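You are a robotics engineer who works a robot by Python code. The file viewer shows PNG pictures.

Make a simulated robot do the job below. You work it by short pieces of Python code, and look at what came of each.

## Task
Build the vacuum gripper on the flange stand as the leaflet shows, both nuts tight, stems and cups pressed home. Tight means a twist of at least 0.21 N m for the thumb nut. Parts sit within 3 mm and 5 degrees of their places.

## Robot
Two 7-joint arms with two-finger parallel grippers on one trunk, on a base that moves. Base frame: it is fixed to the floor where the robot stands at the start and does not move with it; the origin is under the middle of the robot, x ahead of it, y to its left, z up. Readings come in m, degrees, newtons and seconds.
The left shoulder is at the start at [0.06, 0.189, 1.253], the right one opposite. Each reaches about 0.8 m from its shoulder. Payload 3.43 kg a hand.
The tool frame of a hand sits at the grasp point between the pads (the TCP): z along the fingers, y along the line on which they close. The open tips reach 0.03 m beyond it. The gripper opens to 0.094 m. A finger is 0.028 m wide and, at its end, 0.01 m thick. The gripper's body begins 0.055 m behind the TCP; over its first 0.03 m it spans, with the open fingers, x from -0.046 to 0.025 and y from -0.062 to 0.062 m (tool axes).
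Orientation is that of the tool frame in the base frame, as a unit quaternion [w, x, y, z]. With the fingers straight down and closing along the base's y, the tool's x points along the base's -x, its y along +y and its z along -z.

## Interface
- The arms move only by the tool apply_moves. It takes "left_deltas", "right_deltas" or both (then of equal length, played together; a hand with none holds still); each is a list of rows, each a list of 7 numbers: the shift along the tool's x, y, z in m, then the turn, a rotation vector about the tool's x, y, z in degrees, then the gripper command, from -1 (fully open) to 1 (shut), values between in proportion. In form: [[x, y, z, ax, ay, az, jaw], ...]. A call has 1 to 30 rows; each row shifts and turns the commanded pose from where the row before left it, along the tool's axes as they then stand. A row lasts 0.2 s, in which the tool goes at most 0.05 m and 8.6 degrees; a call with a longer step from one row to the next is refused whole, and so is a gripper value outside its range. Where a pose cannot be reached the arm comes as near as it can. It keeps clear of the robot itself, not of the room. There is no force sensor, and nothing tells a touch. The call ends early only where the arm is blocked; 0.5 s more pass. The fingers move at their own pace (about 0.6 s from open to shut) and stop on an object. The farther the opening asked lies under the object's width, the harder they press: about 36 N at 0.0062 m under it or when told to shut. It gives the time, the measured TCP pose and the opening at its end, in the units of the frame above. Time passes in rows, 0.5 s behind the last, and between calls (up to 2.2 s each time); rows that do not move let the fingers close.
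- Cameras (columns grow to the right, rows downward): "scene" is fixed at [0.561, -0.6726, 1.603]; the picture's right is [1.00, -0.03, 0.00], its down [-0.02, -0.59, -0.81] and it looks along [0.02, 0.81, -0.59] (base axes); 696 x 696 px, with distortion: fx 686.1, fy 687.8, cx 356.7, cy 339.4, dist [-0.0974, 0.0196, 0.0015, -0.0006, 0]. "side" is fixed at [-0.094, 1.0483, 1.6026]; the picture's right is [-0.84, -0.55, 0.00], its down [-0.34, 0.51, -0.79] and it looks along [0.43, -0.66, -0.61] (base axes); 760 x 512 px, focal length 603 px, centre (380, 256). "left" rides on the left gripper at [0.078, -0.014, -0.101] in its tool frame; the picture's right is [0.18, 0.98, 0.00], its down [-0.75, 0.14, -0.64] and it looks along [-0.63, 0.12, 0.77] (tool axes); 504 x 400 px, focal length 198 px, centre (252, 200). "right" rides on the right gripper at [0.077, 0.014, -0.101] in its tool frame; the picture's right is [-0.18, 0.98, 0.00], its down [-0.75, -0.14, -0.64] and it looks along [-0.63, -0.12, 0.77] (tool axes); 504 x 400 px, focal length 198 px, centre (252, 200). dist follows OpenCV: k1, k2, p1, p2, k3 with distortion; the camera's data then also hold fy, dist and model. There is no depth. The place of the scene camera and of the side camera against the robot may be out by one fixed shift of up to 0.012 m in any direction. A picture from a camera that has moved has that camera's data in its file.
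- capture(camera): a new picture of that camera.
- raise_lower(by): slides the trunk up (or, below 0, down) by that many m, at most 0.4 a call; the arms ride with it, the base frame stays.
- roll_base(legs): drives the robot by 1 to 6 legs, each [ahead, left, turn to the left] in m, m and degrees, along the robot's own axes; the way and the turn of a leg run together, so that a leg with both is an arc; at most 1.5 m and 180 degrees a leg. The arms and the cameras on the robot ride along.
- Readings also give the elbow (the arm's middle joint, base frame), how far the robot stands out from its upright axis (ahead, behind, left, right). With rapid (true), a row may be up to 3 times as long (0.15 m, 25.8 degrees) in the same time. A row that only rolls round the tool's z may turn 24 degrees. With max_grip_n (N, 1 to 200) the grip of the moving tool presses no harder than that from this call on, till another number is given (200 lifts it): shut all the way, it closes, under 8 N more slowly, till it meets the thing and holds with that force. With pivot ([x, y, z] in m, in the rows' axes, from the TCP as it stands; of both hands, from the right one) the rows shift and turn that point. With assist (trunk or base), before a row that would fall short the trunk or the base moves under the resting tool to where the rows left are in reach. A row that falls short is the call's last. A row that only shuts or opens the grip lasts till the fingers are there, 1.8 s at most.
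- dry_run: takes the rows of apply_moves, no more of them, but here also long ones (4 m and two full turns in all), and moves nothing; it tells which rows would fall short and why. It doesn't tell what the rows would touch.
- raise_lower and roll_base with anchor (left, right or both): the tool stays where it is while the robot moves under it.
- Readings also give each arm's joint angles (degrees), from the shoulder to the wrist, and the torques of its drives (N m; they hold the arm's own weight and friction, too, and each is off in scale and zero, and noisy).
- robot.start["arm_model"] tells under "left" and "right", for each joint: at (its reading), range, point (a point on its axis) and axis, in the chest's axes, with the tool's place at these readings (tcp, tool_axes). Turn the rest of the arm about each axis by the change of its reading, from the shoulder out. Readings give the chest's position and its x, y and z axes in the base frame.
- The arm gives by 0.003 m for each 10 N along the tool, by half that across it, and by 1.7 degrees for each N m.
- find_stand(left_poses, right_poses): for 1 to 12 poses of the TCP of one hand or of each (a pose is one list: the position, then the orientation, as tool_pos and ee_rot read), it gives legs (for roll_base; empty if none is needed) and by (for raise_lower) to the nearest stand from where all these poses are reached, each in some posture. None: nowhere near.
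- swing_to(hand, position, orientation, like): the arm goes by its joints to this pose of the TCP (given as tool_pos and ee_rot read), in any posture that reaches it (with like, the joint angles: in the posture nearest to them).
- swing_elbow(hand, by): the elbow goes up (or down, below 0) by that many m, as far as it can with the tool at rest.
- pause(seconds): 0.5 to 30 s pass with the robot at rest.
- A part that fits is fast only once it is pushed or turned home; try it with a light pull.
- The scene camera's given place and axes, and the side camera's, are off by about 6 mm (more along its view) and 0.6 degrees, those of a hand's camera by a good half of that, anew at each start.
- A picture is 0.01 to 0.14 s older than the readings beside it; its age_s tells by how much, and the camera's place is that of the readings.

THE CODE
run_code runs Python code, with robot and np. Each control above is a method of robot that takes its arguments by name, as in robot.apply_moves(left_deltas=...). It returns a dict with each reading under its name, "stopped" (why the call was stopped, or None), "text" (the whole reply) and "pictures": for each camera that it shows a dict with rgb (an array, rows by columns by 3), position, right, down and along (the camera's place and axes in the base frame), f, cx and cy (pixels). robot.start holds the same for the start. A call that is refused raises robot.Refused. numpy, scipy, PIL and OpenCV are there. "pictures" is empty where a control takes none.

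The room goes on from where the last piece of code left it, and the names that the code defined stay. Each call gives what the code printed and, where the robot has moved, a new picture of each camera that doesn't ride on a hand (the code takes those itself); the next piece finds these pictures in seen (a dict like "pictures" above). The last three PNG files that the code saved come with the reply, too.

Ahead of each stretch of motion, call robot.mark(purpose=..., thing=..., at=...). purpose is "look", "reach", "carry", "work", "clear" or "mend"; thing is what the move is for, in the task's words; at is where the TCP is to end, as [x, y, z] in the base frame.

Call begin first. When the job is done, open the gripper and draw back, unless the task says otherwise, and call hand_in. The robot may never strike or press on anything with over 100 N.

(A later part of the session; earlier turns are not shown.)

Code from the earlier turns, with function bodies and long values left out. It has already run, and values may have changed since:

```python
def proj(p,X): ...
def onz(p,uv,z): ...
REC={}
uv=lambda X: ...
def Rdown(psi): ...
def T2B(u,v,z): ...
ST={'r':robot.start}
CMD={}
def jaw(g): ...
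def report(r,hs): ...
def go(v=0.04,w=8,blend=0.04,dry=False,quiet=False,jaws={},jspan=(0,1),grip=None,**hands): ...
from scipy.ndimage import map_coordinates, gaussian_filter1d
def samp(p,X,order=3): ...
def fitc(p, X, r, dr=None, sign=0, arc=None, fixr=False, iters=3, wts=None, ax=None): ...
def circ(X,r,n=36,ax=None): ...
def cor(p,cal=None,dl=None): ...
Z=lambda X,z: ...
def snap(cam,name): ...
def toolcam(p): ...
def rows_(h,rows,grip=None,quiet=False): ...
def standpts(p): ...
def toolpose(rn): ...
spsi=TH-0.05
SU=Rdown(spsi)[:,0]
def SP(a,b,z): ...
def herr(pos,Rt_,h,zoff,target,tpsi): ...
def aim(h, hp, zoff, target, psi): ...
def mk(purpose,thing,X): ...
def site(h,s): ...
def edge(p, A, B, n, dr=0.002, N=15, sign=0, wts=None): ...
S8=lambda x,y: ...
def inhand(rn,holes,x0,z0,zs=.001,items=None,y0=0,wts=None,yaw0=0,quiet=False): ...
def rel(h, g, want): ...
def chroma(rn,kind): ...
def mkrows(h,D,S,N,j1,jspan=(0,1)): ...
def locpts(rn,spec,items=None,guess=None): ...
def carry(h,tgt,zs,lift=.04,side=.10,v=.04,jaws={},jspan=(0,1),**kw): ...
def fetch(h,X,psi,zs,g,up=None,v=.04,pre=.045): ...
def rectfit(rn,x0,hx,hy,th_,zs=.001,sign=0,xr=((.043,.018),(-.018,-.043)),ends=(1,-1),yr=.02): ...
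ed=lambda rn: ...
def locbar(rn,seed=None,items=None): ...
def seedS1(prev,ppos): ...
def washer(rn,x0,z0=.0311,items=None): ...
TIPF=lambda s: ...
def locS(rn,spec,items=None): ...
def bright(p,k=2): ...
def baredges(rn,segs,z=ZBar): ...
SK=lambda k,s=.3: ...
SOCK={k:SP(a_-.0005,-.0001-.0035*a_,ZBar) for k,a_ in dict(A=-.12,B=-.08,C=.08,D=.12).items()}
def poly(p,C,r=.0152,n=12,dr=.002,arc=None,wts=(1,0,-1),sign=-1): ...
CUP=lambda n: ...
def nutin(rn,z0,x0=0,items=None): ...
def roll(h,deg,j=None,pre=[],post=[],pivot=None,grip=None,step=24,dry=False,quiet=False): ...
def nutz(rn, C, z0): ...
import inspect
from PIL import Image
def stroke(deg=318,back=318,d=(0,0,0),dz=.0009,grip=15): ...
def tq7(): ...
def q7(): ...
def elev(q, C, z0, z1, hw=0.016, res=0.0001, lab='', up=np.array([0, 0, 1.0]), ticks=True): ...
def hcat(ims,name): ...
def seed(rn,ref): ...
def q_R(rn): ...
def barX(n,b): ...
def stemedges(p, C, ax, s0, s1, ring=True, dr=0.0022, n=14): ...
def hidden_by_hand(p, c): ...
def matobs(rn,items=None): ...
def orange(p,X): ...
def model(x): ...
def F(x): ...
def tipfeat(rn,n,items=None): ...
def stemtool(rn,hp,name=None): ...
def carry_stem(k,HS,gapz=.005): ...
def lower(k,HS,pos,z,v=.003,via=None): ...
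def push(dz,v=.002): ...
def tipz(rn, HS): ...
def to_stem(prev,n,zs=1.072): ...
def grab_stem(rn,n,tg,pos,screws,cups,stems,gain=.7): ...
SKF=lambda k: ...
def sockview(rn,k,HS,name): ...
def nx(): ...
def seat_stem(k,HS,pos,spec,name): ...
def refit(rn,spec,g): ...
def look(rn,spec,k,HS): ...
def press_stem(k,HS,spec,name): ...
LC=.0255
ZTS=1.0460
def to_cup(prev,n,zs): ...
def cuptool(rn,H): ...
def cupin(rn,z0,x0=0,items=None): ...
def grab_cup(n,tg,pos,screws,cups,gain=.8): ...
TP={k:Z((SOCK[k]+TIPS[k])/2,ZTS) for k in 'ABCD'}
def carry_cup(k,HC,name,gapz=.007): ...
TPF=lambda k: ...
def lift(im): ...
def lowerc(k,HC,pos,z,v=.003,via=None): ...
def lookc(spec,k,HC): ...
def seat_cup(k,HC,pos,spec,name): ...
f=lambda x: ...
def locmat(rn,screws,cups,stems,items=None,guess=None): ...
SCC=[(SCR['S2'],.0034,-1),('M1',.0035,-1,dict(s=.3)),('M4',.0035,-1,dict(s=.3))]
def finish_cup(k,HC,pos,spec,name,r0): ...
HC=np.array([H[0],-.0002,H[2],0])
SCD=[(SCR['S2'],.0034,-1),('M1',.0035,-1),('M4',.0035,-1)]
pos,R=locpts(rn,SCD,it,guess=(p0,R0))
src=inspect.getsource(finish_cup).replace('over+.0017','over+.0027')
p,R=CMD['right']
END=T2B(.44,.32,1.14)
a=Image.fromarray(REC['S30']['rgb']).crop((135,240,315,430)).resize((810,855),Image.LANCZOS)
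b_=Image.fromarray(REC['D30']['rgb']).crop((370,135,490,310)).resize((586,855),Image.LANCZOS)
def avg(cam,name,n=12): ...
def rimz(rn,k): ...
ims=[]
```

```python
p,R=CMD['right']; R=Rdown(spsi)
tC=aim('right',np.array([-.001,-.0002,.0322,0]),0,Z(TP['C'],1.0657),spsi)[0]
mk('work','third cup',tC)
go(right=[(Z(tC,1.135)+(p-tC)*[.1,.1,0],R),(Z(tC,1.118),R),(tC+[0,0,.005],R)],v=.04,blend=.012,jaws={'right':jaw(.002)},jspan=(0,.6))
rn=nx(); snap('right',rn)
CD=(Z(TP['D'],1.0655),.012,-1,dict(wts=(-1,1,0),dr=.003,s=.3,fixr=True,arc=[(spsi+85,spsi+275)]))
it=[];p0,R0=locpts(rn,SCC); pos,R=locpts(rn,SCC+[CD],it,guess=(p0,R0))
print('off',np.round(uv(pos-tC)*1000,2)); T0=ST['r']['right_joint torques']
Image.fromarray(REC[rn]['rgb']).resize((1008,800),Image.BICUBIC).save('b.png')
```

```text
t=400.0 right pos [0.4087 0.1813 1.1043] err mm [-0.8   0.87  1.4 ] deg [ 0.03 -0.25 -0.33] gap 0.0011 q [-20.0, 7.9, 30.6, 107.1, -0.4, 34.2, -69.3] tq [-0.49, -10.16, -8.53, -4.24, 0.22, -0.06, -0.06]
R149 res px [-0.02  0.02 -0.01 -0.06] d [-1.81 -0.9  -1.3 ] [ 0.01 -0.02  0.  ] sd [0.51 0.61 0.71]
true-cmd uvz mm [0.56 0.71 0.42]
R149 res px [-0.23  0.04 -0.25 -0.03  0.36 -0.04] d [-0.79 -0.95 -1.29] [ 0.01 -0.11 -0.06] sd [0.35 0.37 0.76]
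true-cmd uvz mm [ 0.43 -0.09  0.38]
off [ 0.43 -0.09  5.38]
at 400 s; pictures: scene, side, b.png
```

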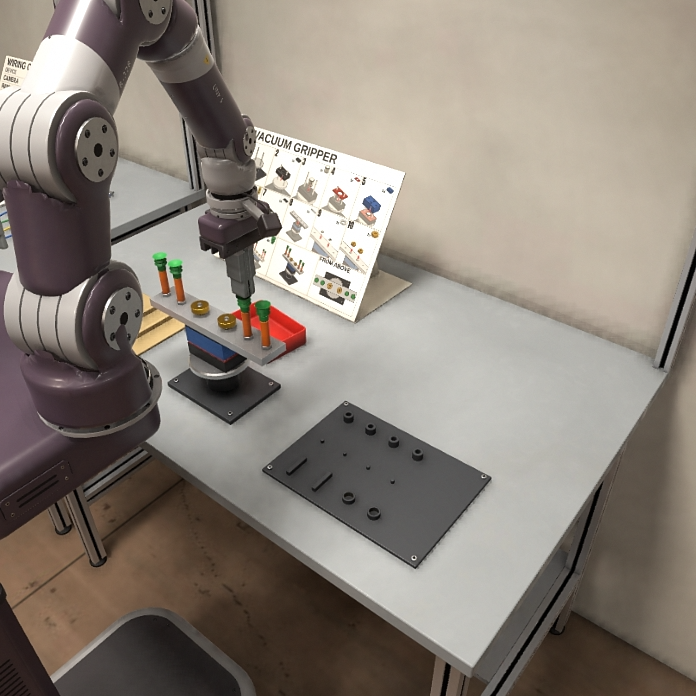

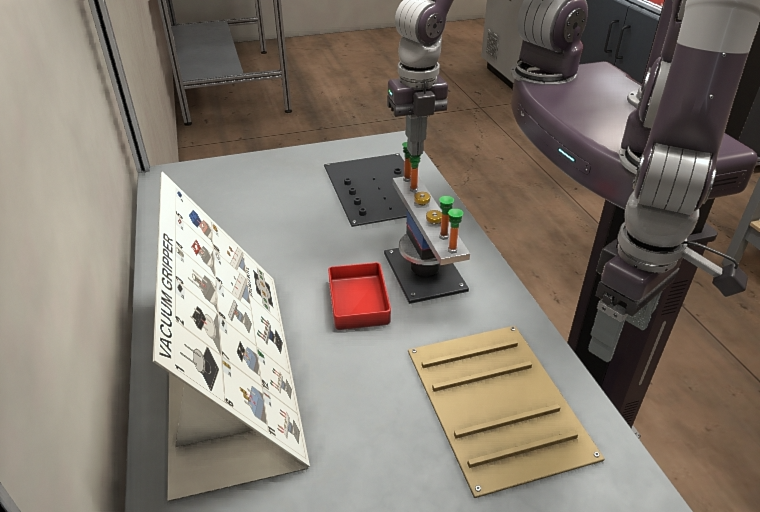

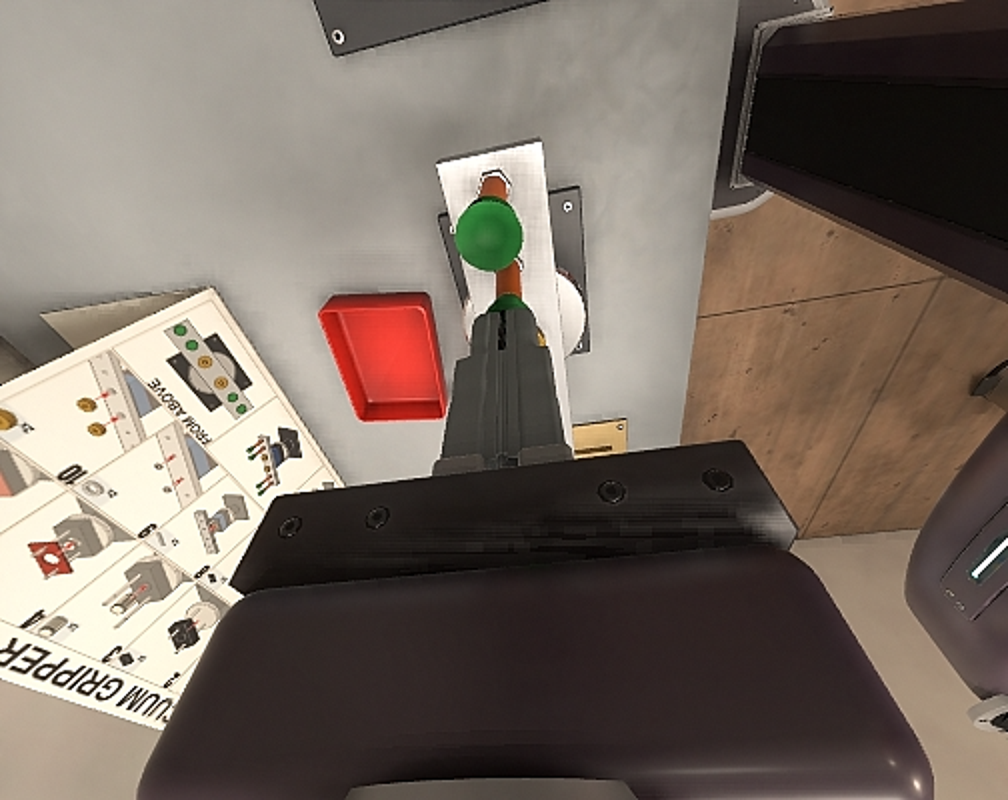

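```python
avg('scene','S32',6)
push(.0054+.0025,v=.002); r1=nx(); snap('right',r1); g=(Z(CMD['right'][0],tC[2]),R); pos1,_=locpts(r1,SCC+[CD],guess=g); print(np.round(uv(pos1-tC)*1000,2))
push(.0075,v=.002); r2=nx(); snap('right',r2); pos2,_=locpts(r2,SCC+[CD],guess=g); print(np.round(uv(pos2-tC)*1000,2))
avg('scene','S33',6)
hcat([elev(cor(REC[q]),SOCK['C'],1.02,1.08,lab=q,res=.00008) for q in['S31','S32','S33']],'a.png')
```

```text
t=401.3 right pos [0.4072 0.1806 1.0977] err mm [-2.3   0.17  2.7 ] deg [ 0.14 -0.29 -0.33] gap 0.0009 q [-19.9, 8.6, 31.2, 106.9, -0.3, 33.1, -69.6] tq [-1.67, -7.99, -7.42, -4.21, 0.23, -0.29, 0.03]
R150 res px [-0.07  0.08 -0.14 -0.03  0.12 -0.08] d [-1.83 -1.55 -1.89] [-0.   -0.05 -0.02] sd [0.28 0.34 0.7 ]
true-cmd uvz mm [ 0.73 -0.23  2.12]
[ 0.73 -0.23 -0.78]
t=402.7 right pos [0.4069 0.1805 1.0976] err mm [-2.6   0.07 10.1 ] deg [ 0.32 -0.48 -0.33] gap 0.0009 q [-19.9, 8.7, 31.2, 106.8, -0.4, 32.9, -69.4] tq [-1.47, -2.01, -0.71, -0.09, 0.31, -0.33, -0.12]
R151 res px [-0.02  0.09 -0.16  0.06  0.08 -0.14] d [-1.58 -1.27 -0.82] [-0.03 -0.03 -0.02] sd [0.27 0.34 0.69]
true-cmd uvz mm [ 0.18 -0.55  9.01]
[ 0.18 -0.55 -1.39]
at 403 s; pictures: scene, side, a.png
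```

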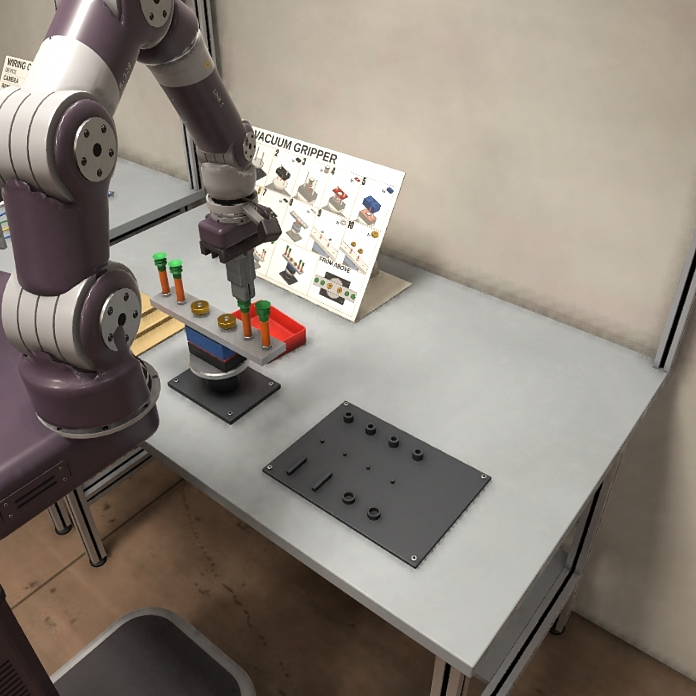

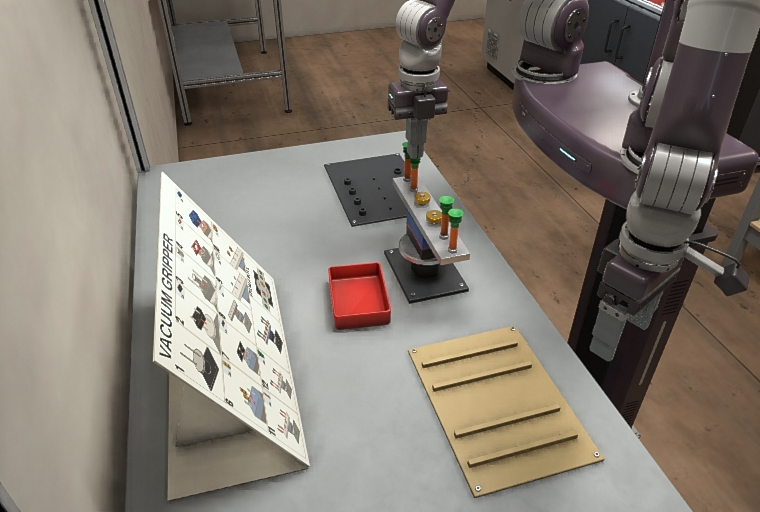

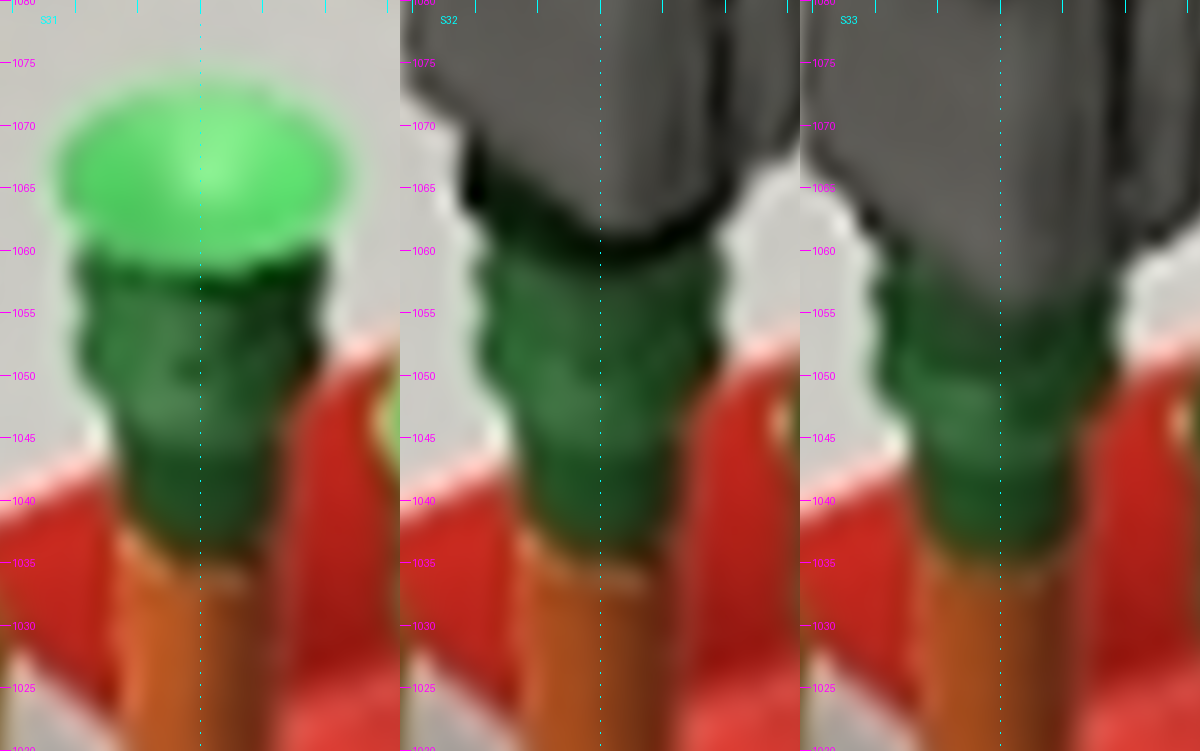

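```python
import cv2
def shiftpx(a,b,box):
    A=cv2.cvtColor(REC[a]['rgb'],cv2.COLOR_RGB2GRAY).astype(np.float32);B=cv2.cvtColor(REC[b]['rgb'],cv2.COLOR_RGB2GRAY).astype(np.float32)
    x0,y0,x1,y1=box; W=np.array([[1,0,x0],[0,1,y0]],np.float32)
    cc,W=cv2.findTransformECC(A[y0:y1,x0:x1],B,W,cv2.MOTION_TRANSLATION,(3,200,1e-7),None,3); return np.round(W[:,2]-[x0,y0],2)
for rn in['R149','R150','R151']:
    p=cor(REC[rn]); X,rr,e=fitc(p,Z(TP['D'],1.0655),.012,dr=.0015,sign=-1,wts=(-1,1,0),arc=[(spsi+30,spsi+330)]); t=toolcam(REC[rn]); 
    pts=proj(p,circ(X,rr,36)); Xt=onz(t,pts,.0322); print(rn,'D rim on the fingertip plane: centre',np.round(Xt.mean(0)*1000,2),'r',round(np.linalg.norm(Xt-Xt.mean(0),axis=1).mean()*1000,3))
print('cup D',shiftpx('R150','R151',(224,96,266,138)),'bar end',shiftpx('R150','R151',(212,62,278,86)),'mat',shiftpx('R150','R151',(150,4,200,34)),'tray',shiftpx('R150','R151',(152,140,215,215)))
def dz_scene(a,b,k,z0,z1,cam='scene'):
    zs=np.arange(z0,z1,.0001); out=[]
    A=np.asarray(elev(cor(REC[a]),SOCK[k],z0-.003,z1+.003,hw=.013,ticks=False)).astype(float);B=np.asarray(elev(cor(REC[b]),SOCK[k],z0-.003,z1+.003,hw=.013,ticks=False)).astype(float)
    n=A.shape[0]; c=[((A[30:n-30]-B[30+s:n-30+s])**2).mean() for s in range(-25,26)]; return -(np.argmin(c)-25)*.1
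print('cup C moved mm',dz_scene('S32','S33','C',1.033,1.052),'stem',dz_scene('S32','S33','C',.984,1.0))
hcat([lift(Image.fromarray(REC[r_]['rgb']).crop((215,60,290,170)).resize((450,660),Image.BICUBIC)) for r_ in['R149','R150','R151']],'a.png')
```

```text
R149 D rim on the fingertip plane: centre [39.77  0.38 32.2 ] r 11.334
R150 D rim on the fingertip plane: centre [37.52 -0.12 32.2 ] r 11.873
R151 D rim on the fingertip plane: centre [37.77 -0.47 32.2 ] r 11.857
cup D [-0.22 -0.45] bar end [-0.01 -0.42] mat [ 0.42 -0.39] tray [ 0.47 -0.28]
cup C moved mm -0.5 stem 0.0
at 403 s; pictures: a.png
```

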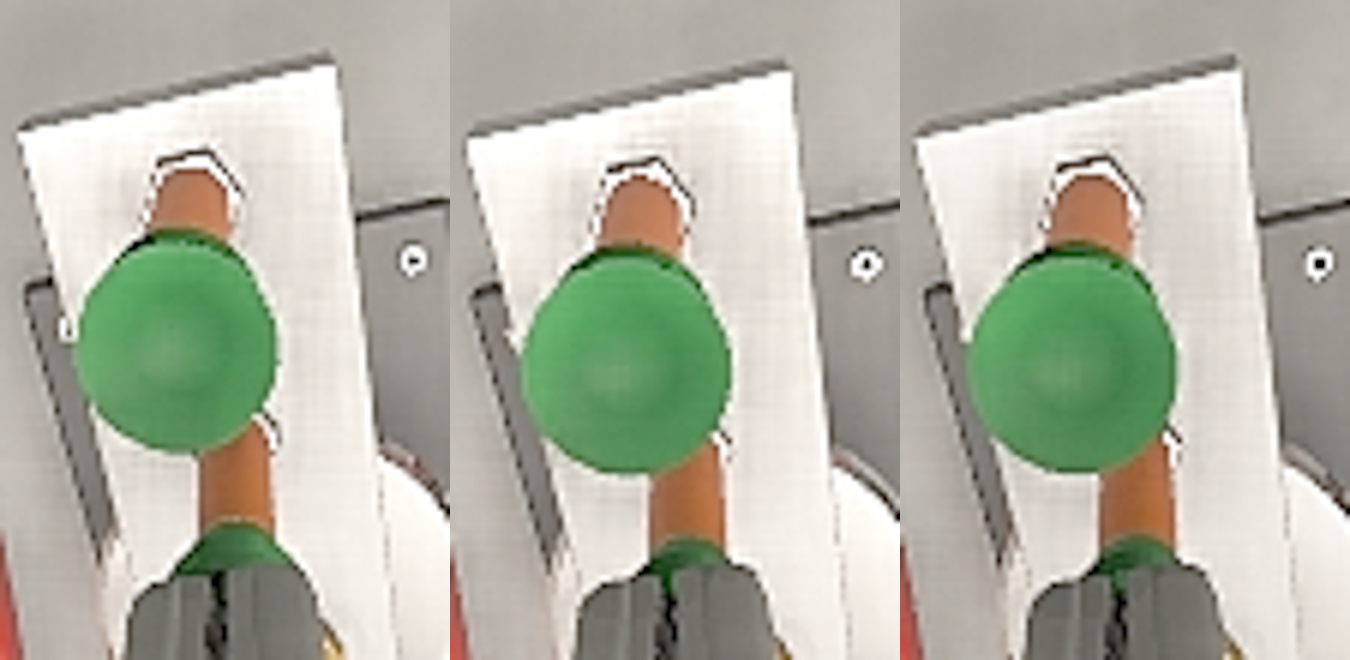

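```python
p,R=CMD['right']
HCg=np.array([-.001,-.0002,.0118,0])
tD=aim('right',HCg,0,Z(TP['D'],1.0650),spsi)[0]
mk('reach','fourth cup',tD)
go(right=[(Z(p,1.112),R),(Z(tD,1.112),R),(Z(tD,1.104),R)],v=.015,blend=.006,jaws={'right':jaw(.040)},jspan=(.3,.8))
rn=nx(); snap('right',rn); RH=rn
p0,R0=locpts(rn,SCD); pos,R_=locpts(rn,SCD,guess=(p0,R0))
avg('scene','S34'); avg('side','D34')
for k in 'ABCD': print(k,rimz('S34',k),rimz('D34',k))
hcat([elev(cor(REC[q]),SOCK['C'],1.02,1.08,lab=q,res=.00008) for q in['S31','S33','S34']],'a.png')
hcat([elev(cor(REC[q]),SOCK['C'],1.02,1.08,lab=q,res=.00008) for q in['D31','D34']],'b.png')
hcat([lift(elev(cor(REC[rn]),SOCK[k],1.01,1.09,lab=k,res=.00008)) for k in 'CD'],'c.png')
```

```text
t=404.6 right pos [0.4388 0.1557 1.1054] err mm [-1.14  0.89  1.4 ] deg [ 0.    0.   -0.08] gap 0.0401 q [-13.0, 5.8, 31.1, 109.5, 0.0, 33.4, -76.8] tq [-1.37, -9.85, -8.52, -4.32, 0.07, 0.0, 0.0]
R152 res px [-0.07 -0.02  0.02 -0.12  0.01  0.12] d [-1.74 -1.8  -1.7 ] [ 0.02  0.01 -0.03] sd [0.48 0.52 0.52]
true-cmd uvz mm [ 0.9  -0.02  0.45]
R152 res px [-0.07 -0.02  0.02 -0.12  0.01  0.12] d [-1.74 -1.79 -1.7 ] [ 0.02  0.01 -0.03] sd [0.48 0.52 0.52]
true-cmd uvz mm [ 0.9  -0.02  0.45]
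A [1064.55 1064.8 ] [1065.1  1065.65]
B [1064.7 1065. ] [1064.7  1065.55]
C [1064.9 1063.9] [1064.65 1064.9 ]
D [1064.2  1064.95] [1063.8 1063.9]
at 405 s; pictures: scene, side, a.png, b.png, c.png
```

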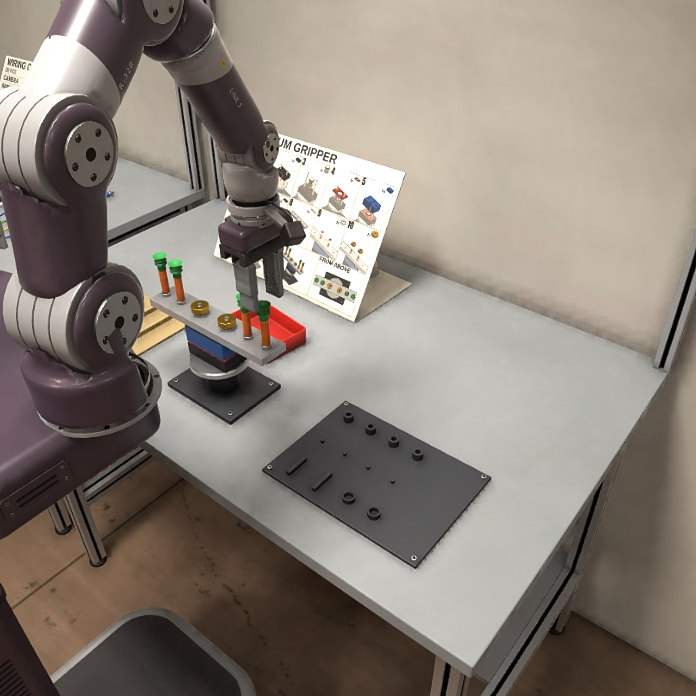

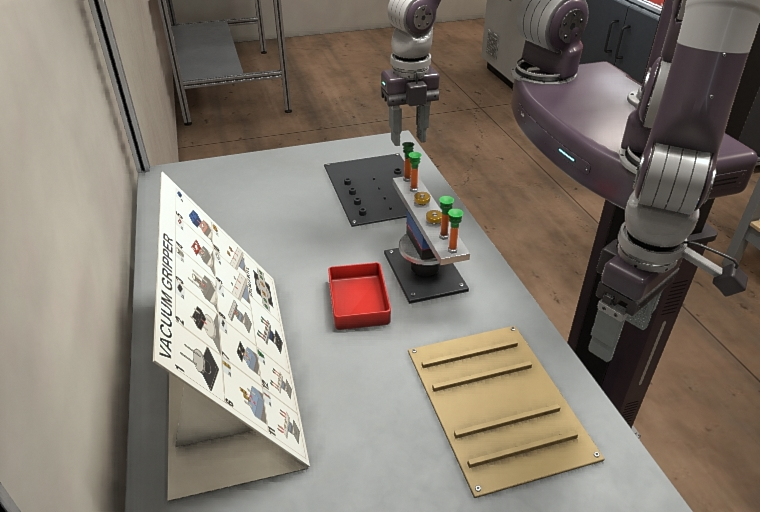

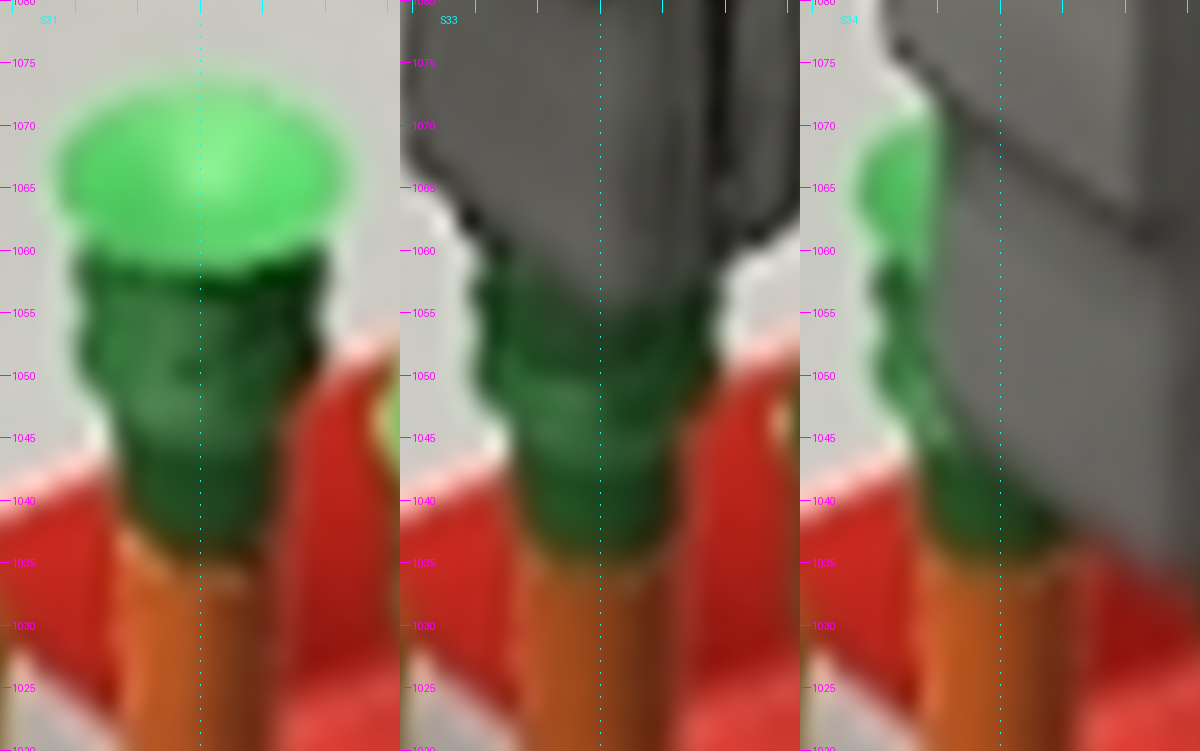

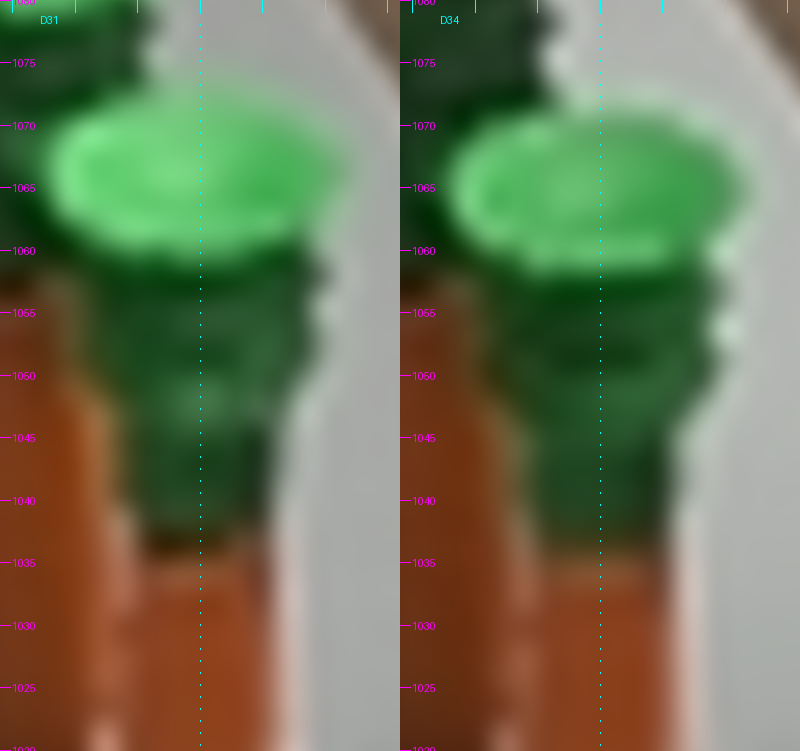

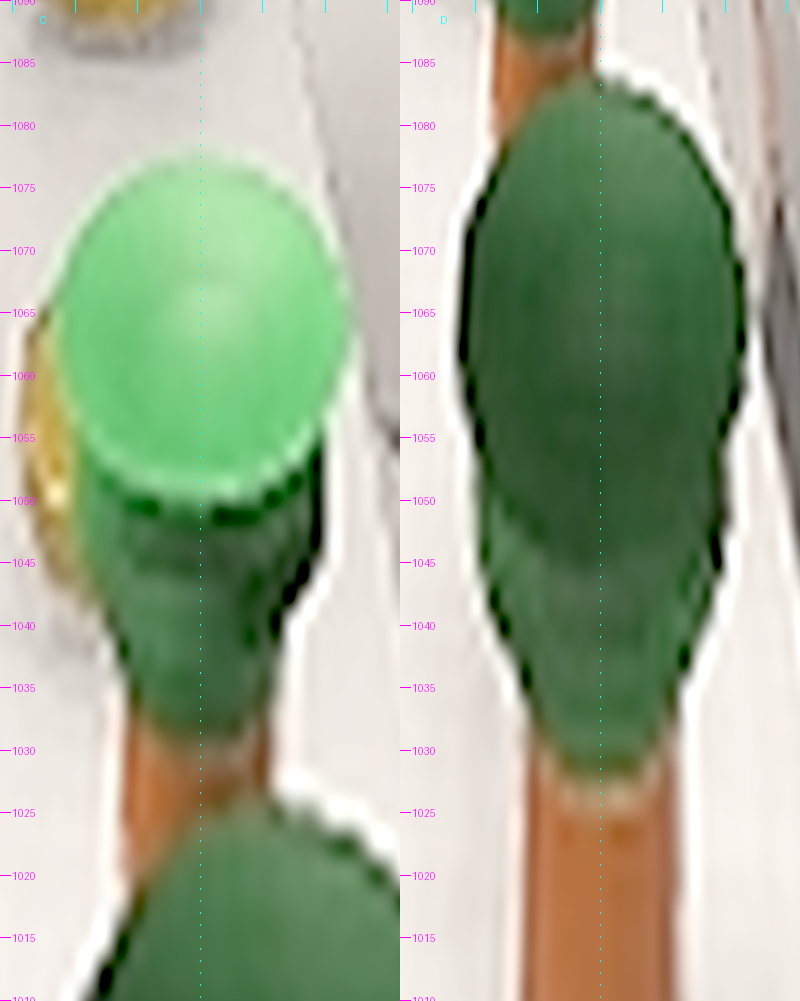

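```python
L=[('R120','A'),('R122','A'),('R131','B'),('R138','C'),('R140','C'),('R147','D'),('R148','D'),('R152','D')]
hcat([lift(elev(cor(REC[r_]),TP[k],.962,1.092,lab=r_+k,hw=.0105,res=.00012)) for r_,k in L],'a.png')
for r_,k in L:
    p=cor(REC[r_]); C=TP[k]; d=Z(C,1.02)-p['position']; d[2]=0; d/=np.linalg.norm(d); e=np.array([-d[1],d[0],0])
    def edge_z(r,a0,zr,w,sgn,span=30):
        zs=np.linspace(zr[0],zr[1],201); a=np.radians(a0+np.linspace(-span,span,13))
        X=Z(C,0)+r*(np.cos(a)[:,None]*d+np.sin(a)[:,None]*e)
        I=samp(p,X[None]+zs[:,None,None]*np.array([0,0,1.])).mean(1)@np.array(w,float); G=sgn*gaussian_filter1d(I,5,order=1); return round(zs[G.argmax()]*1000,2)
    print(r_,k,'neck front',edge_z(.0065,180,(1.034,1.046),(-1,1,0),1),'orange foot',edge_z(.0063,180,(.988,1.002),(1,0,-1),1,span=50))
```

```text
R120 A neck front 1039.16 orange foot 995.56
R122 A neck front 1039.1 orange foot 994.79
R131 B neck front 1038.98 orange foot 995.63
R138 C neck front 1038.86 orange foot 995.49
R140 C neck front 1038.74 orange foot 995.07
R147 D neck front 1039.22 orange foot 996.4
R148 D neck front 1038.92 orange foot 996.19
R152 D neck front 1040.72 orange foot 996.96
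at 405 s; pictures: a.png
```

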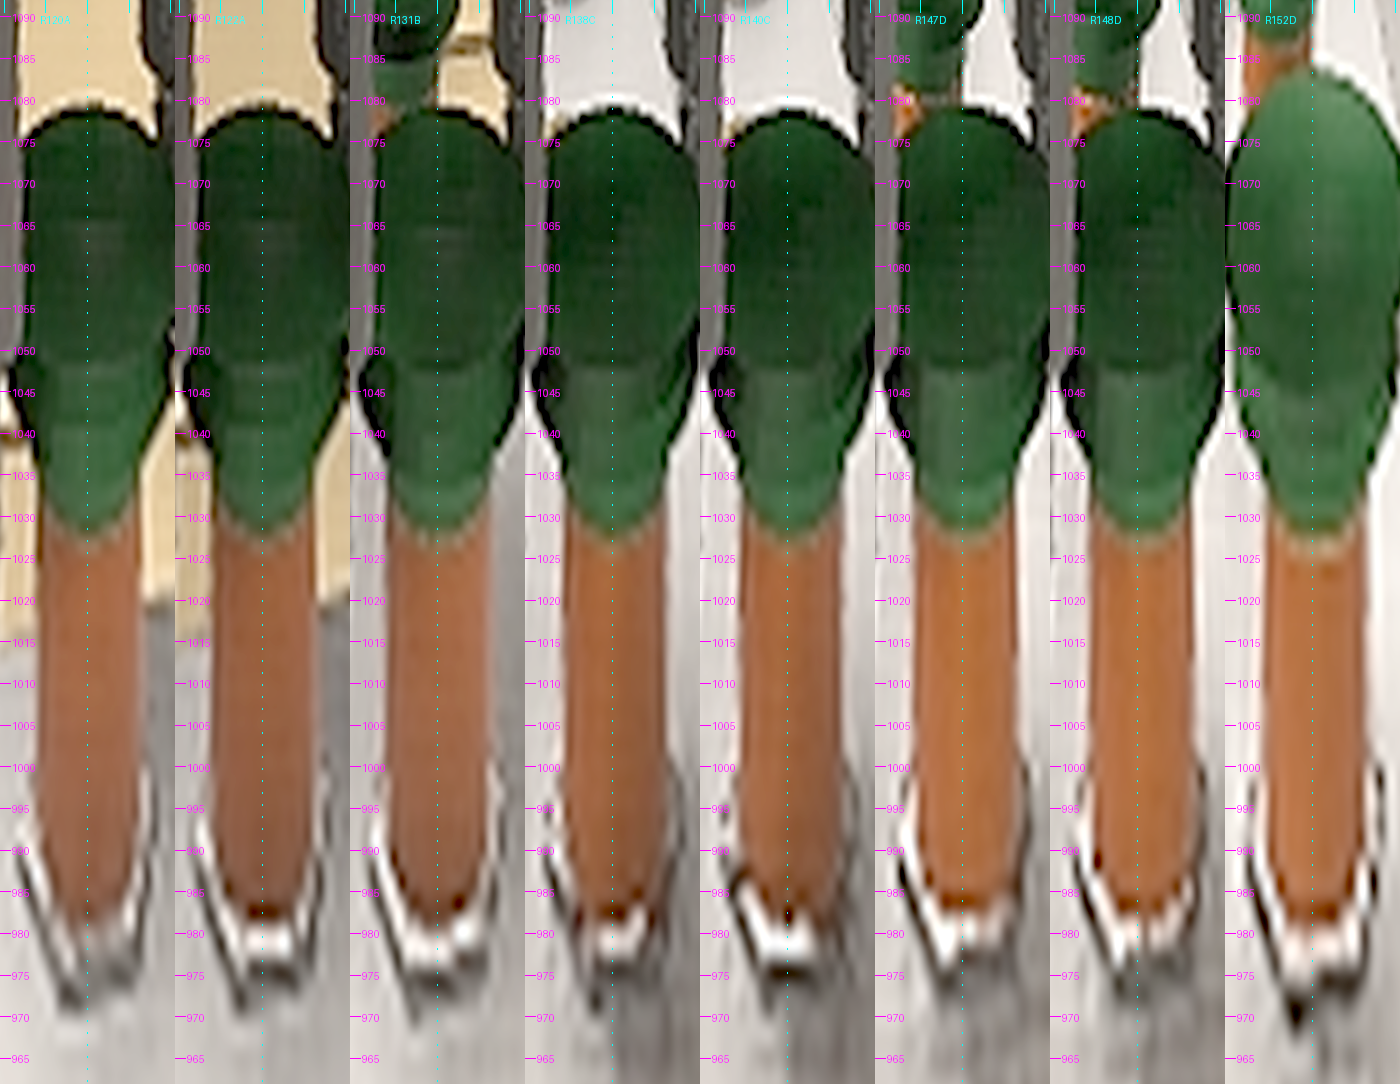

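```python
def neck(rn,k):
    p=cor(REC[rn]); C=TP[k]; d=Z(C,1.02)-p['position']; d[2]=0; d/=np.linalg.norm(d); e=np.array([-d[1],d[0],0]); o=[]
    for r,zr,w,span in [(.0065,(1.034,1.048),(-1,1,0),30),(.0063,(.988,1.002),(1,0,-1),50)]:
        zs=np.linspace(zr[0],zr[1],201); a=np.radians(180+np.linspace(-span,span,13)); X=Z(C,0)+r*(np.cos(a)[:,None]*d+np.sin(a)[:,None]*e)
        I=samp(p,X[None]+zs[:,None,None]*np.array([0,0,1.])).mean(1)@np.array(w,float); o.append(zs[gaussian_filter1d(I,5,order=1).argmax()]*1000)
    print(rn,k,'neck',round(o[0],2),'foot',round(o[1],2),'diff',round(o[0]-o[1],2)); return o
c=CMD['right'][0]; CMD['right']=(c+(pos-c)*[.8,.8,1],CMD['right'][1])
tg=aim('right',HCg,0,Z(TP['D'],1.0657),spsi)
mk('mend','fourth cup',tg[0])
go(right=[(tg[0]+[0,0,.012],tg[1]),tg],v=.01,blend=.003)
r0,pos,R,e=lookc(SCD,'D',HCg); neck(r0,'D')
if np.linalg.norm(e[:2])<.0008:
    rows_('right',[[0,0,0,0,0,0,1]],grip=20)
    r1,pos,R,e=lookc(SCD,'D',HCg); neck(r1,'D')
    push(-.002,v=.002); r=robot.pause(seconds=.5); ST['r']=r; report(r,['right'])
    r2,pos,R,e=lookc(SCD,'D',HCg); neck(r2,'D')
    hcat([cuptool(q,HCg) for q in(r0,r1,r2)],'a.png')
```

```text
t=405.8 right pos [0.4372 0.1558 1.0777] err mm [-2.74  0.99  0.2 ] deg [ 0.11 -0.04 -0.08] gap 0.0401 q [-13.2, 9.0, 33.6, 108.6, 0.0, 28.7, -76.5] tq [-1.14, -9.6, -8.36, -4.37, 0.12, -0.04, 0.01]
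R153 res px [ 0.05  0.06 -0.08 -0.12  0.02  0.08] d [-1.39 -0.24 -1.18] [ 0.    0.02 -0.04] sd [0.45 0.47 0.46]
true-cmd uvz mm [-0.19  0.57  0.15]
part off: u,v,z mm [-0.13  0.62 -5.66] yaw -0.2 tilt (u,v) deg [0.09 0.07]
R153 D neck 1041.0 foot 996.19 diff 44.81
t=407.3 right pos [0.4374 0.1551 1.0787] err mm [-2.54  0.29  1.2 ] deg [ 0.07 -0.15 -0.08] gap 0.0227 q [-13.4, 8.8, 33.5, 108.7, -0.2, 28.9, -76.2] tq [-1.24, -9.33, -8.76, -4.2, 0.08, 0.05, -0.01]
R154 res px [-0.07  0.07 -0.   -0.09  0.05  0.03] d [-0.85 -0.97 -1.46] [ 0.01  0.   -0.01] sd [0.44 0.47 0.46]
true-cmd uvz mm [-0.69  0.21  0.64]
part off: u,v,z mm [-0.55  0.26 -5.16] yaw -0.16 tilt (u,v) deg [0.21 0.07]
R154 D neck 1041.21 foot 996.61 diff 44.6
t=407.7 right pos [0.438  0.1556 1.0799] err mm [-1.94  0.79  0.4 ] deg [-0.04 -0.11 -0.08] gap 0.0227 q [-13.2, 8.7, 33.4, 108.8, -0.1, 29.0, -76.5] tq [-0.51, -9.61, -8.59, -4.07, -0.01, 0.04, 0.03]
t=408.2 right pos [0.438  0.1556 1.0799] err mm [-1.94  0.79  0.4 ] deg [-0.04 -0.11 -0.08] gap 0.0227 q [-13.2, 8.7, 33.4, 108.8, -0.1, 29.1, -76.5] tq [-0.56, -9.91, -8.58, -4.1, 0.05, 0.0, -0.05]
R155 res px [-0.07 -0.01  0.03 -0.04  0.01  0.04] d [-1.72 -1.11 -0.91] [ 0.01 -0.01 -0.01] sd [0.45 0.47 0.46]
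true-cmd uvz mm [-0.09  0.71 -0.44]
part off: u,v,z mm [ 0.01  0.69 -4.24] yaw -0.1 tilt (u,v) deg [ 0.16 -0.03]
R155 D neck 1041.07 foot 996.19 diff 44.88
at 408 s; pictures: scene, side, a.png
```

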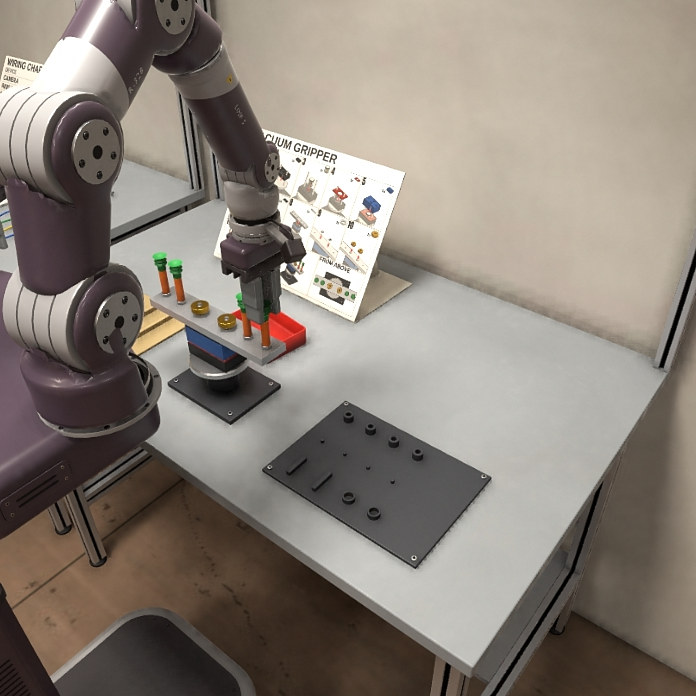

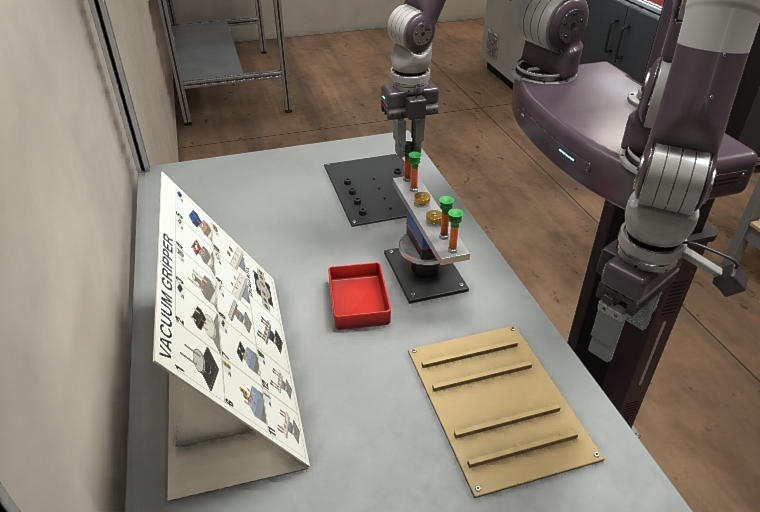

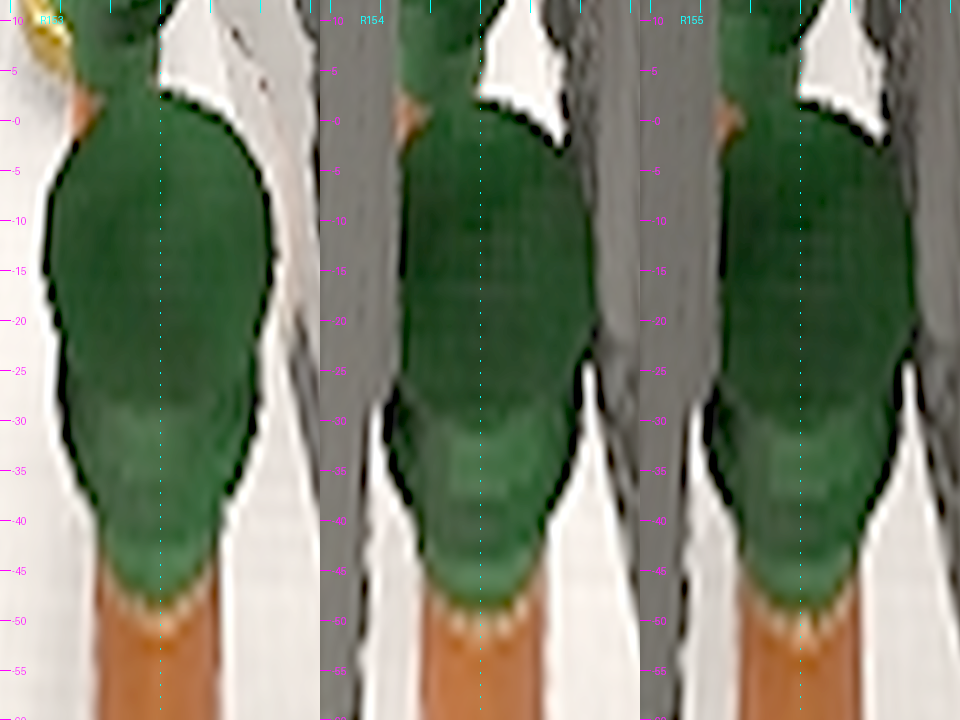

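```python
HC=np.array([-.0013,-.0002,.0126,0])
TP['D']=Z(SOCK['D'],ZTS)
e,dy=herr(pos,R,HC,LC,TP['D'],spsi)
c=CMD['right'][0]; CMD['right']=(c+(pos-c)*[.5,.5,1],CMD['right'][1])
lowerc('D',HC,CMD['right'][0],.004,v=.003)
r0,pos,R,e=lookc(SCD,'D',HC)
hcat([cuptool(q,HCg) for q in('R145','R155',r0)],'a.png')
```

```text
part off: u,v,z mm [-0.28  0.44 -5.04] yaw -0.1 tilt (u,v) deg [ 0.16 -0.03]
t=409.3 right pos [0.4382 0.1558 1.0887] err mm [-2.13  0.99  0.6 ] deg [-0.08 -0.22 -0.08] gap 0.0227 q [-13.3, 7.6, 32.6, 109.1, -0.2, 30.6, -76.3] tq [-0.68, -9.52, -8.7, -4.17, 0.18, 0.07, -0.08]
R156 res px [ 0.02 -0.   -0.06 -0.2   0.03  0.2 ] d [-1.2  -1.19 -0.96] [ 0.01  0.04 -0.07] sd [0.49 0.49 0.49]
true-cmd uvz mm [-0.33 -0.17  0.47]
part off: u,v,z mm [-0.22 -0.12  4.47] yaw -0.18 tilt (u,v) deg [0.17 0.07]
at 409 s; pictures: scene, side, a.png
```

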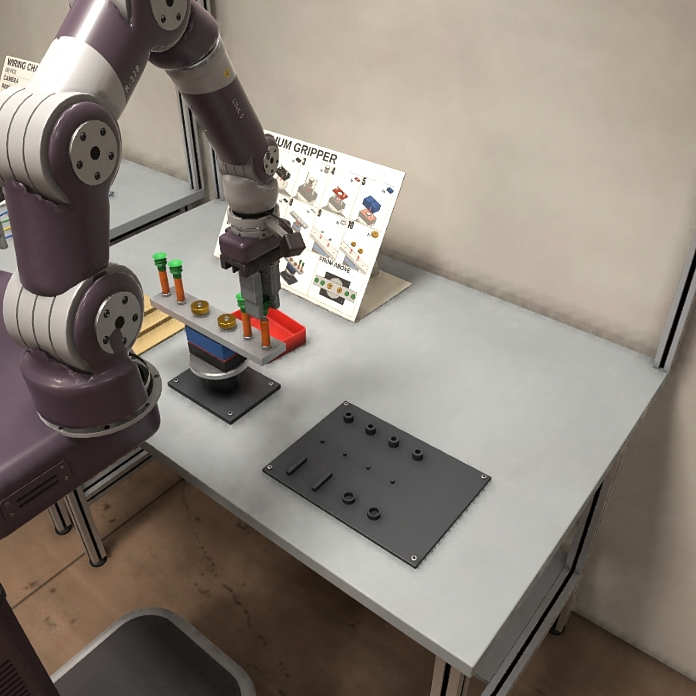

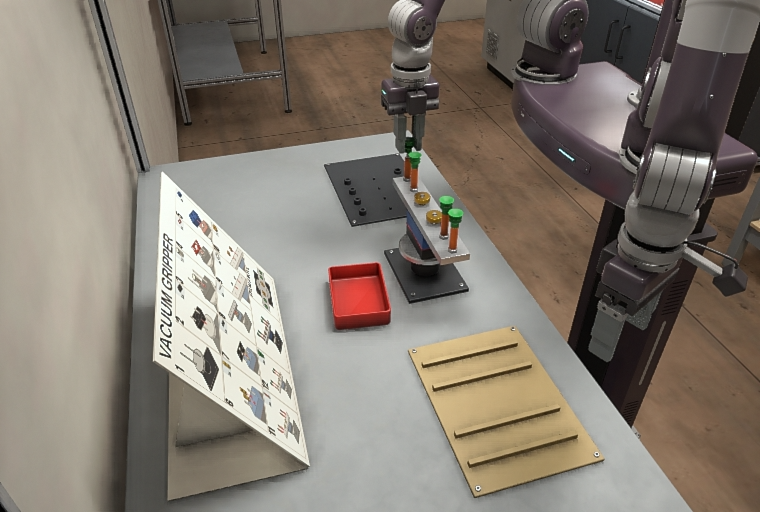

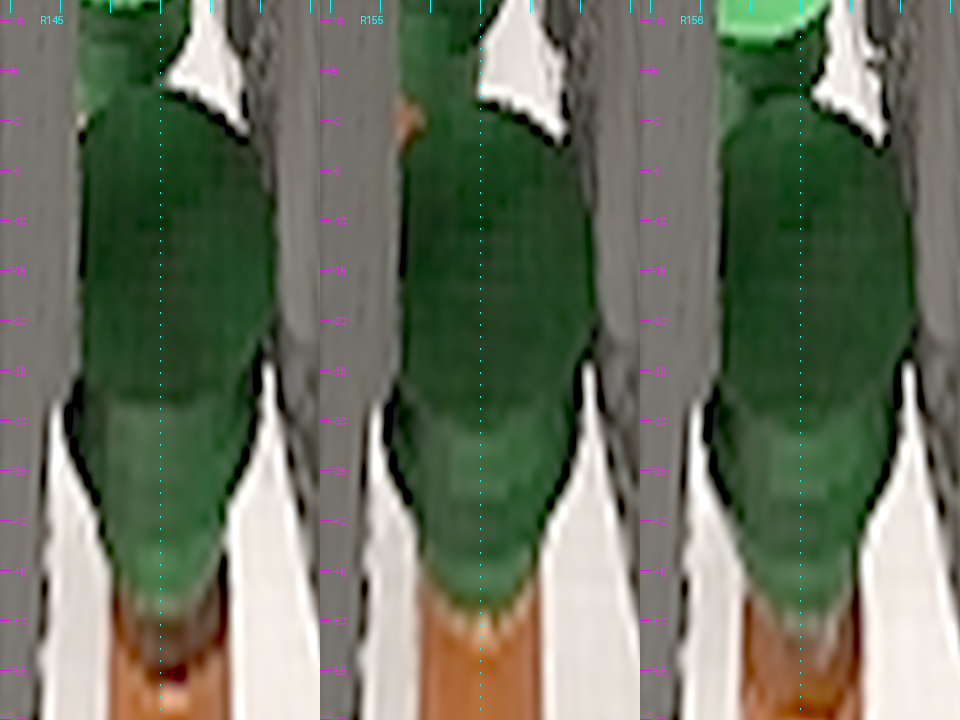

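```python
t1=ST['r']['right_joint torques']
c=CMD['right'][0]; lowerc('D',HC,c+(pos-c)*[.6,.6,.7],-.003,v=.002,via=.001)
t2=ST['r']['right_joint torques']
r1,pos,R,e=lookc(SCD,'D',HC)
assert e[2]<-.0017 and t2[1]-t1[1]<1.2
mk('work','fourth cup',CMD['right'][0]-[0,0,.004])
p,R=CMD['right']; go(right=[(p-[0,0,.009]-.0003*SU,R)],v=.002,grip=30)
t3=ST['r']['right_joint torques']
r2,pos,R,e=lookc(SCD,'D',HC); neck(r2,'D')
hcat([cuptool(q,HCg) for q in(r0,r1,r2,'R147')],'a.png')
```

```text
t=410.9 right pos [0.438  0.1558 1.0816] err mm [-2.33  0.99  0.5 ] deg [-0.04 -0.11 -0.08] gap 0.0227 q [-13.2, 8.3, 33.2, 109.0, -0.2, 29.3, -76.4] tq [-0.67, -9.66, -7.69, -3.35, 0.1, 0.21, -0.03]
R157 res px [-0.14 -0.03  0.06 -0.11  0.02  0.12] d [-1.35 -1.39 -1.31] [ 0.02  0.01 -0.02] sd [0.45 0.48 0.47]
true-cmd uvz mm [-0.24  0.09  0.33]
part off: u,v,z mm [-0.14  0.11 -2.67] yaw -0.13 tilt (u,v) deg [0.14 0.03]
t=412.3 right pos [0.4374 0.156  1.0777] err mm [-2.7  1.   5.6] deg [-0.08 -0.22 -0.08] gap 0.0222 q [-13.2, 9.1, 33.6, 108.6, -0.3, 28.6, -76.3] tq [-1.35, -5.86, -4.08, -1.64, 0.25, -0.1, -0.06]
R158 res px [ 0.04 -0.07 -0.02 -0.07 -0.04  0.12] d [-2.09 -1.41 -1.22] [ 0.01  0.01 -0.05] sd [0.46 0.47 0.46]
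true-cmd uvz mm [-0.44 -0.13  4.56]
part off: u,v,z mm [-0.58 -0.03 -7.44] yaw -0.13 tilt (u,v) deg [0.23 0.14]
R158 D neck 1038.76 foot 995.91 diff 42.85
at 412 s; pictures: scene, side, a.png
```

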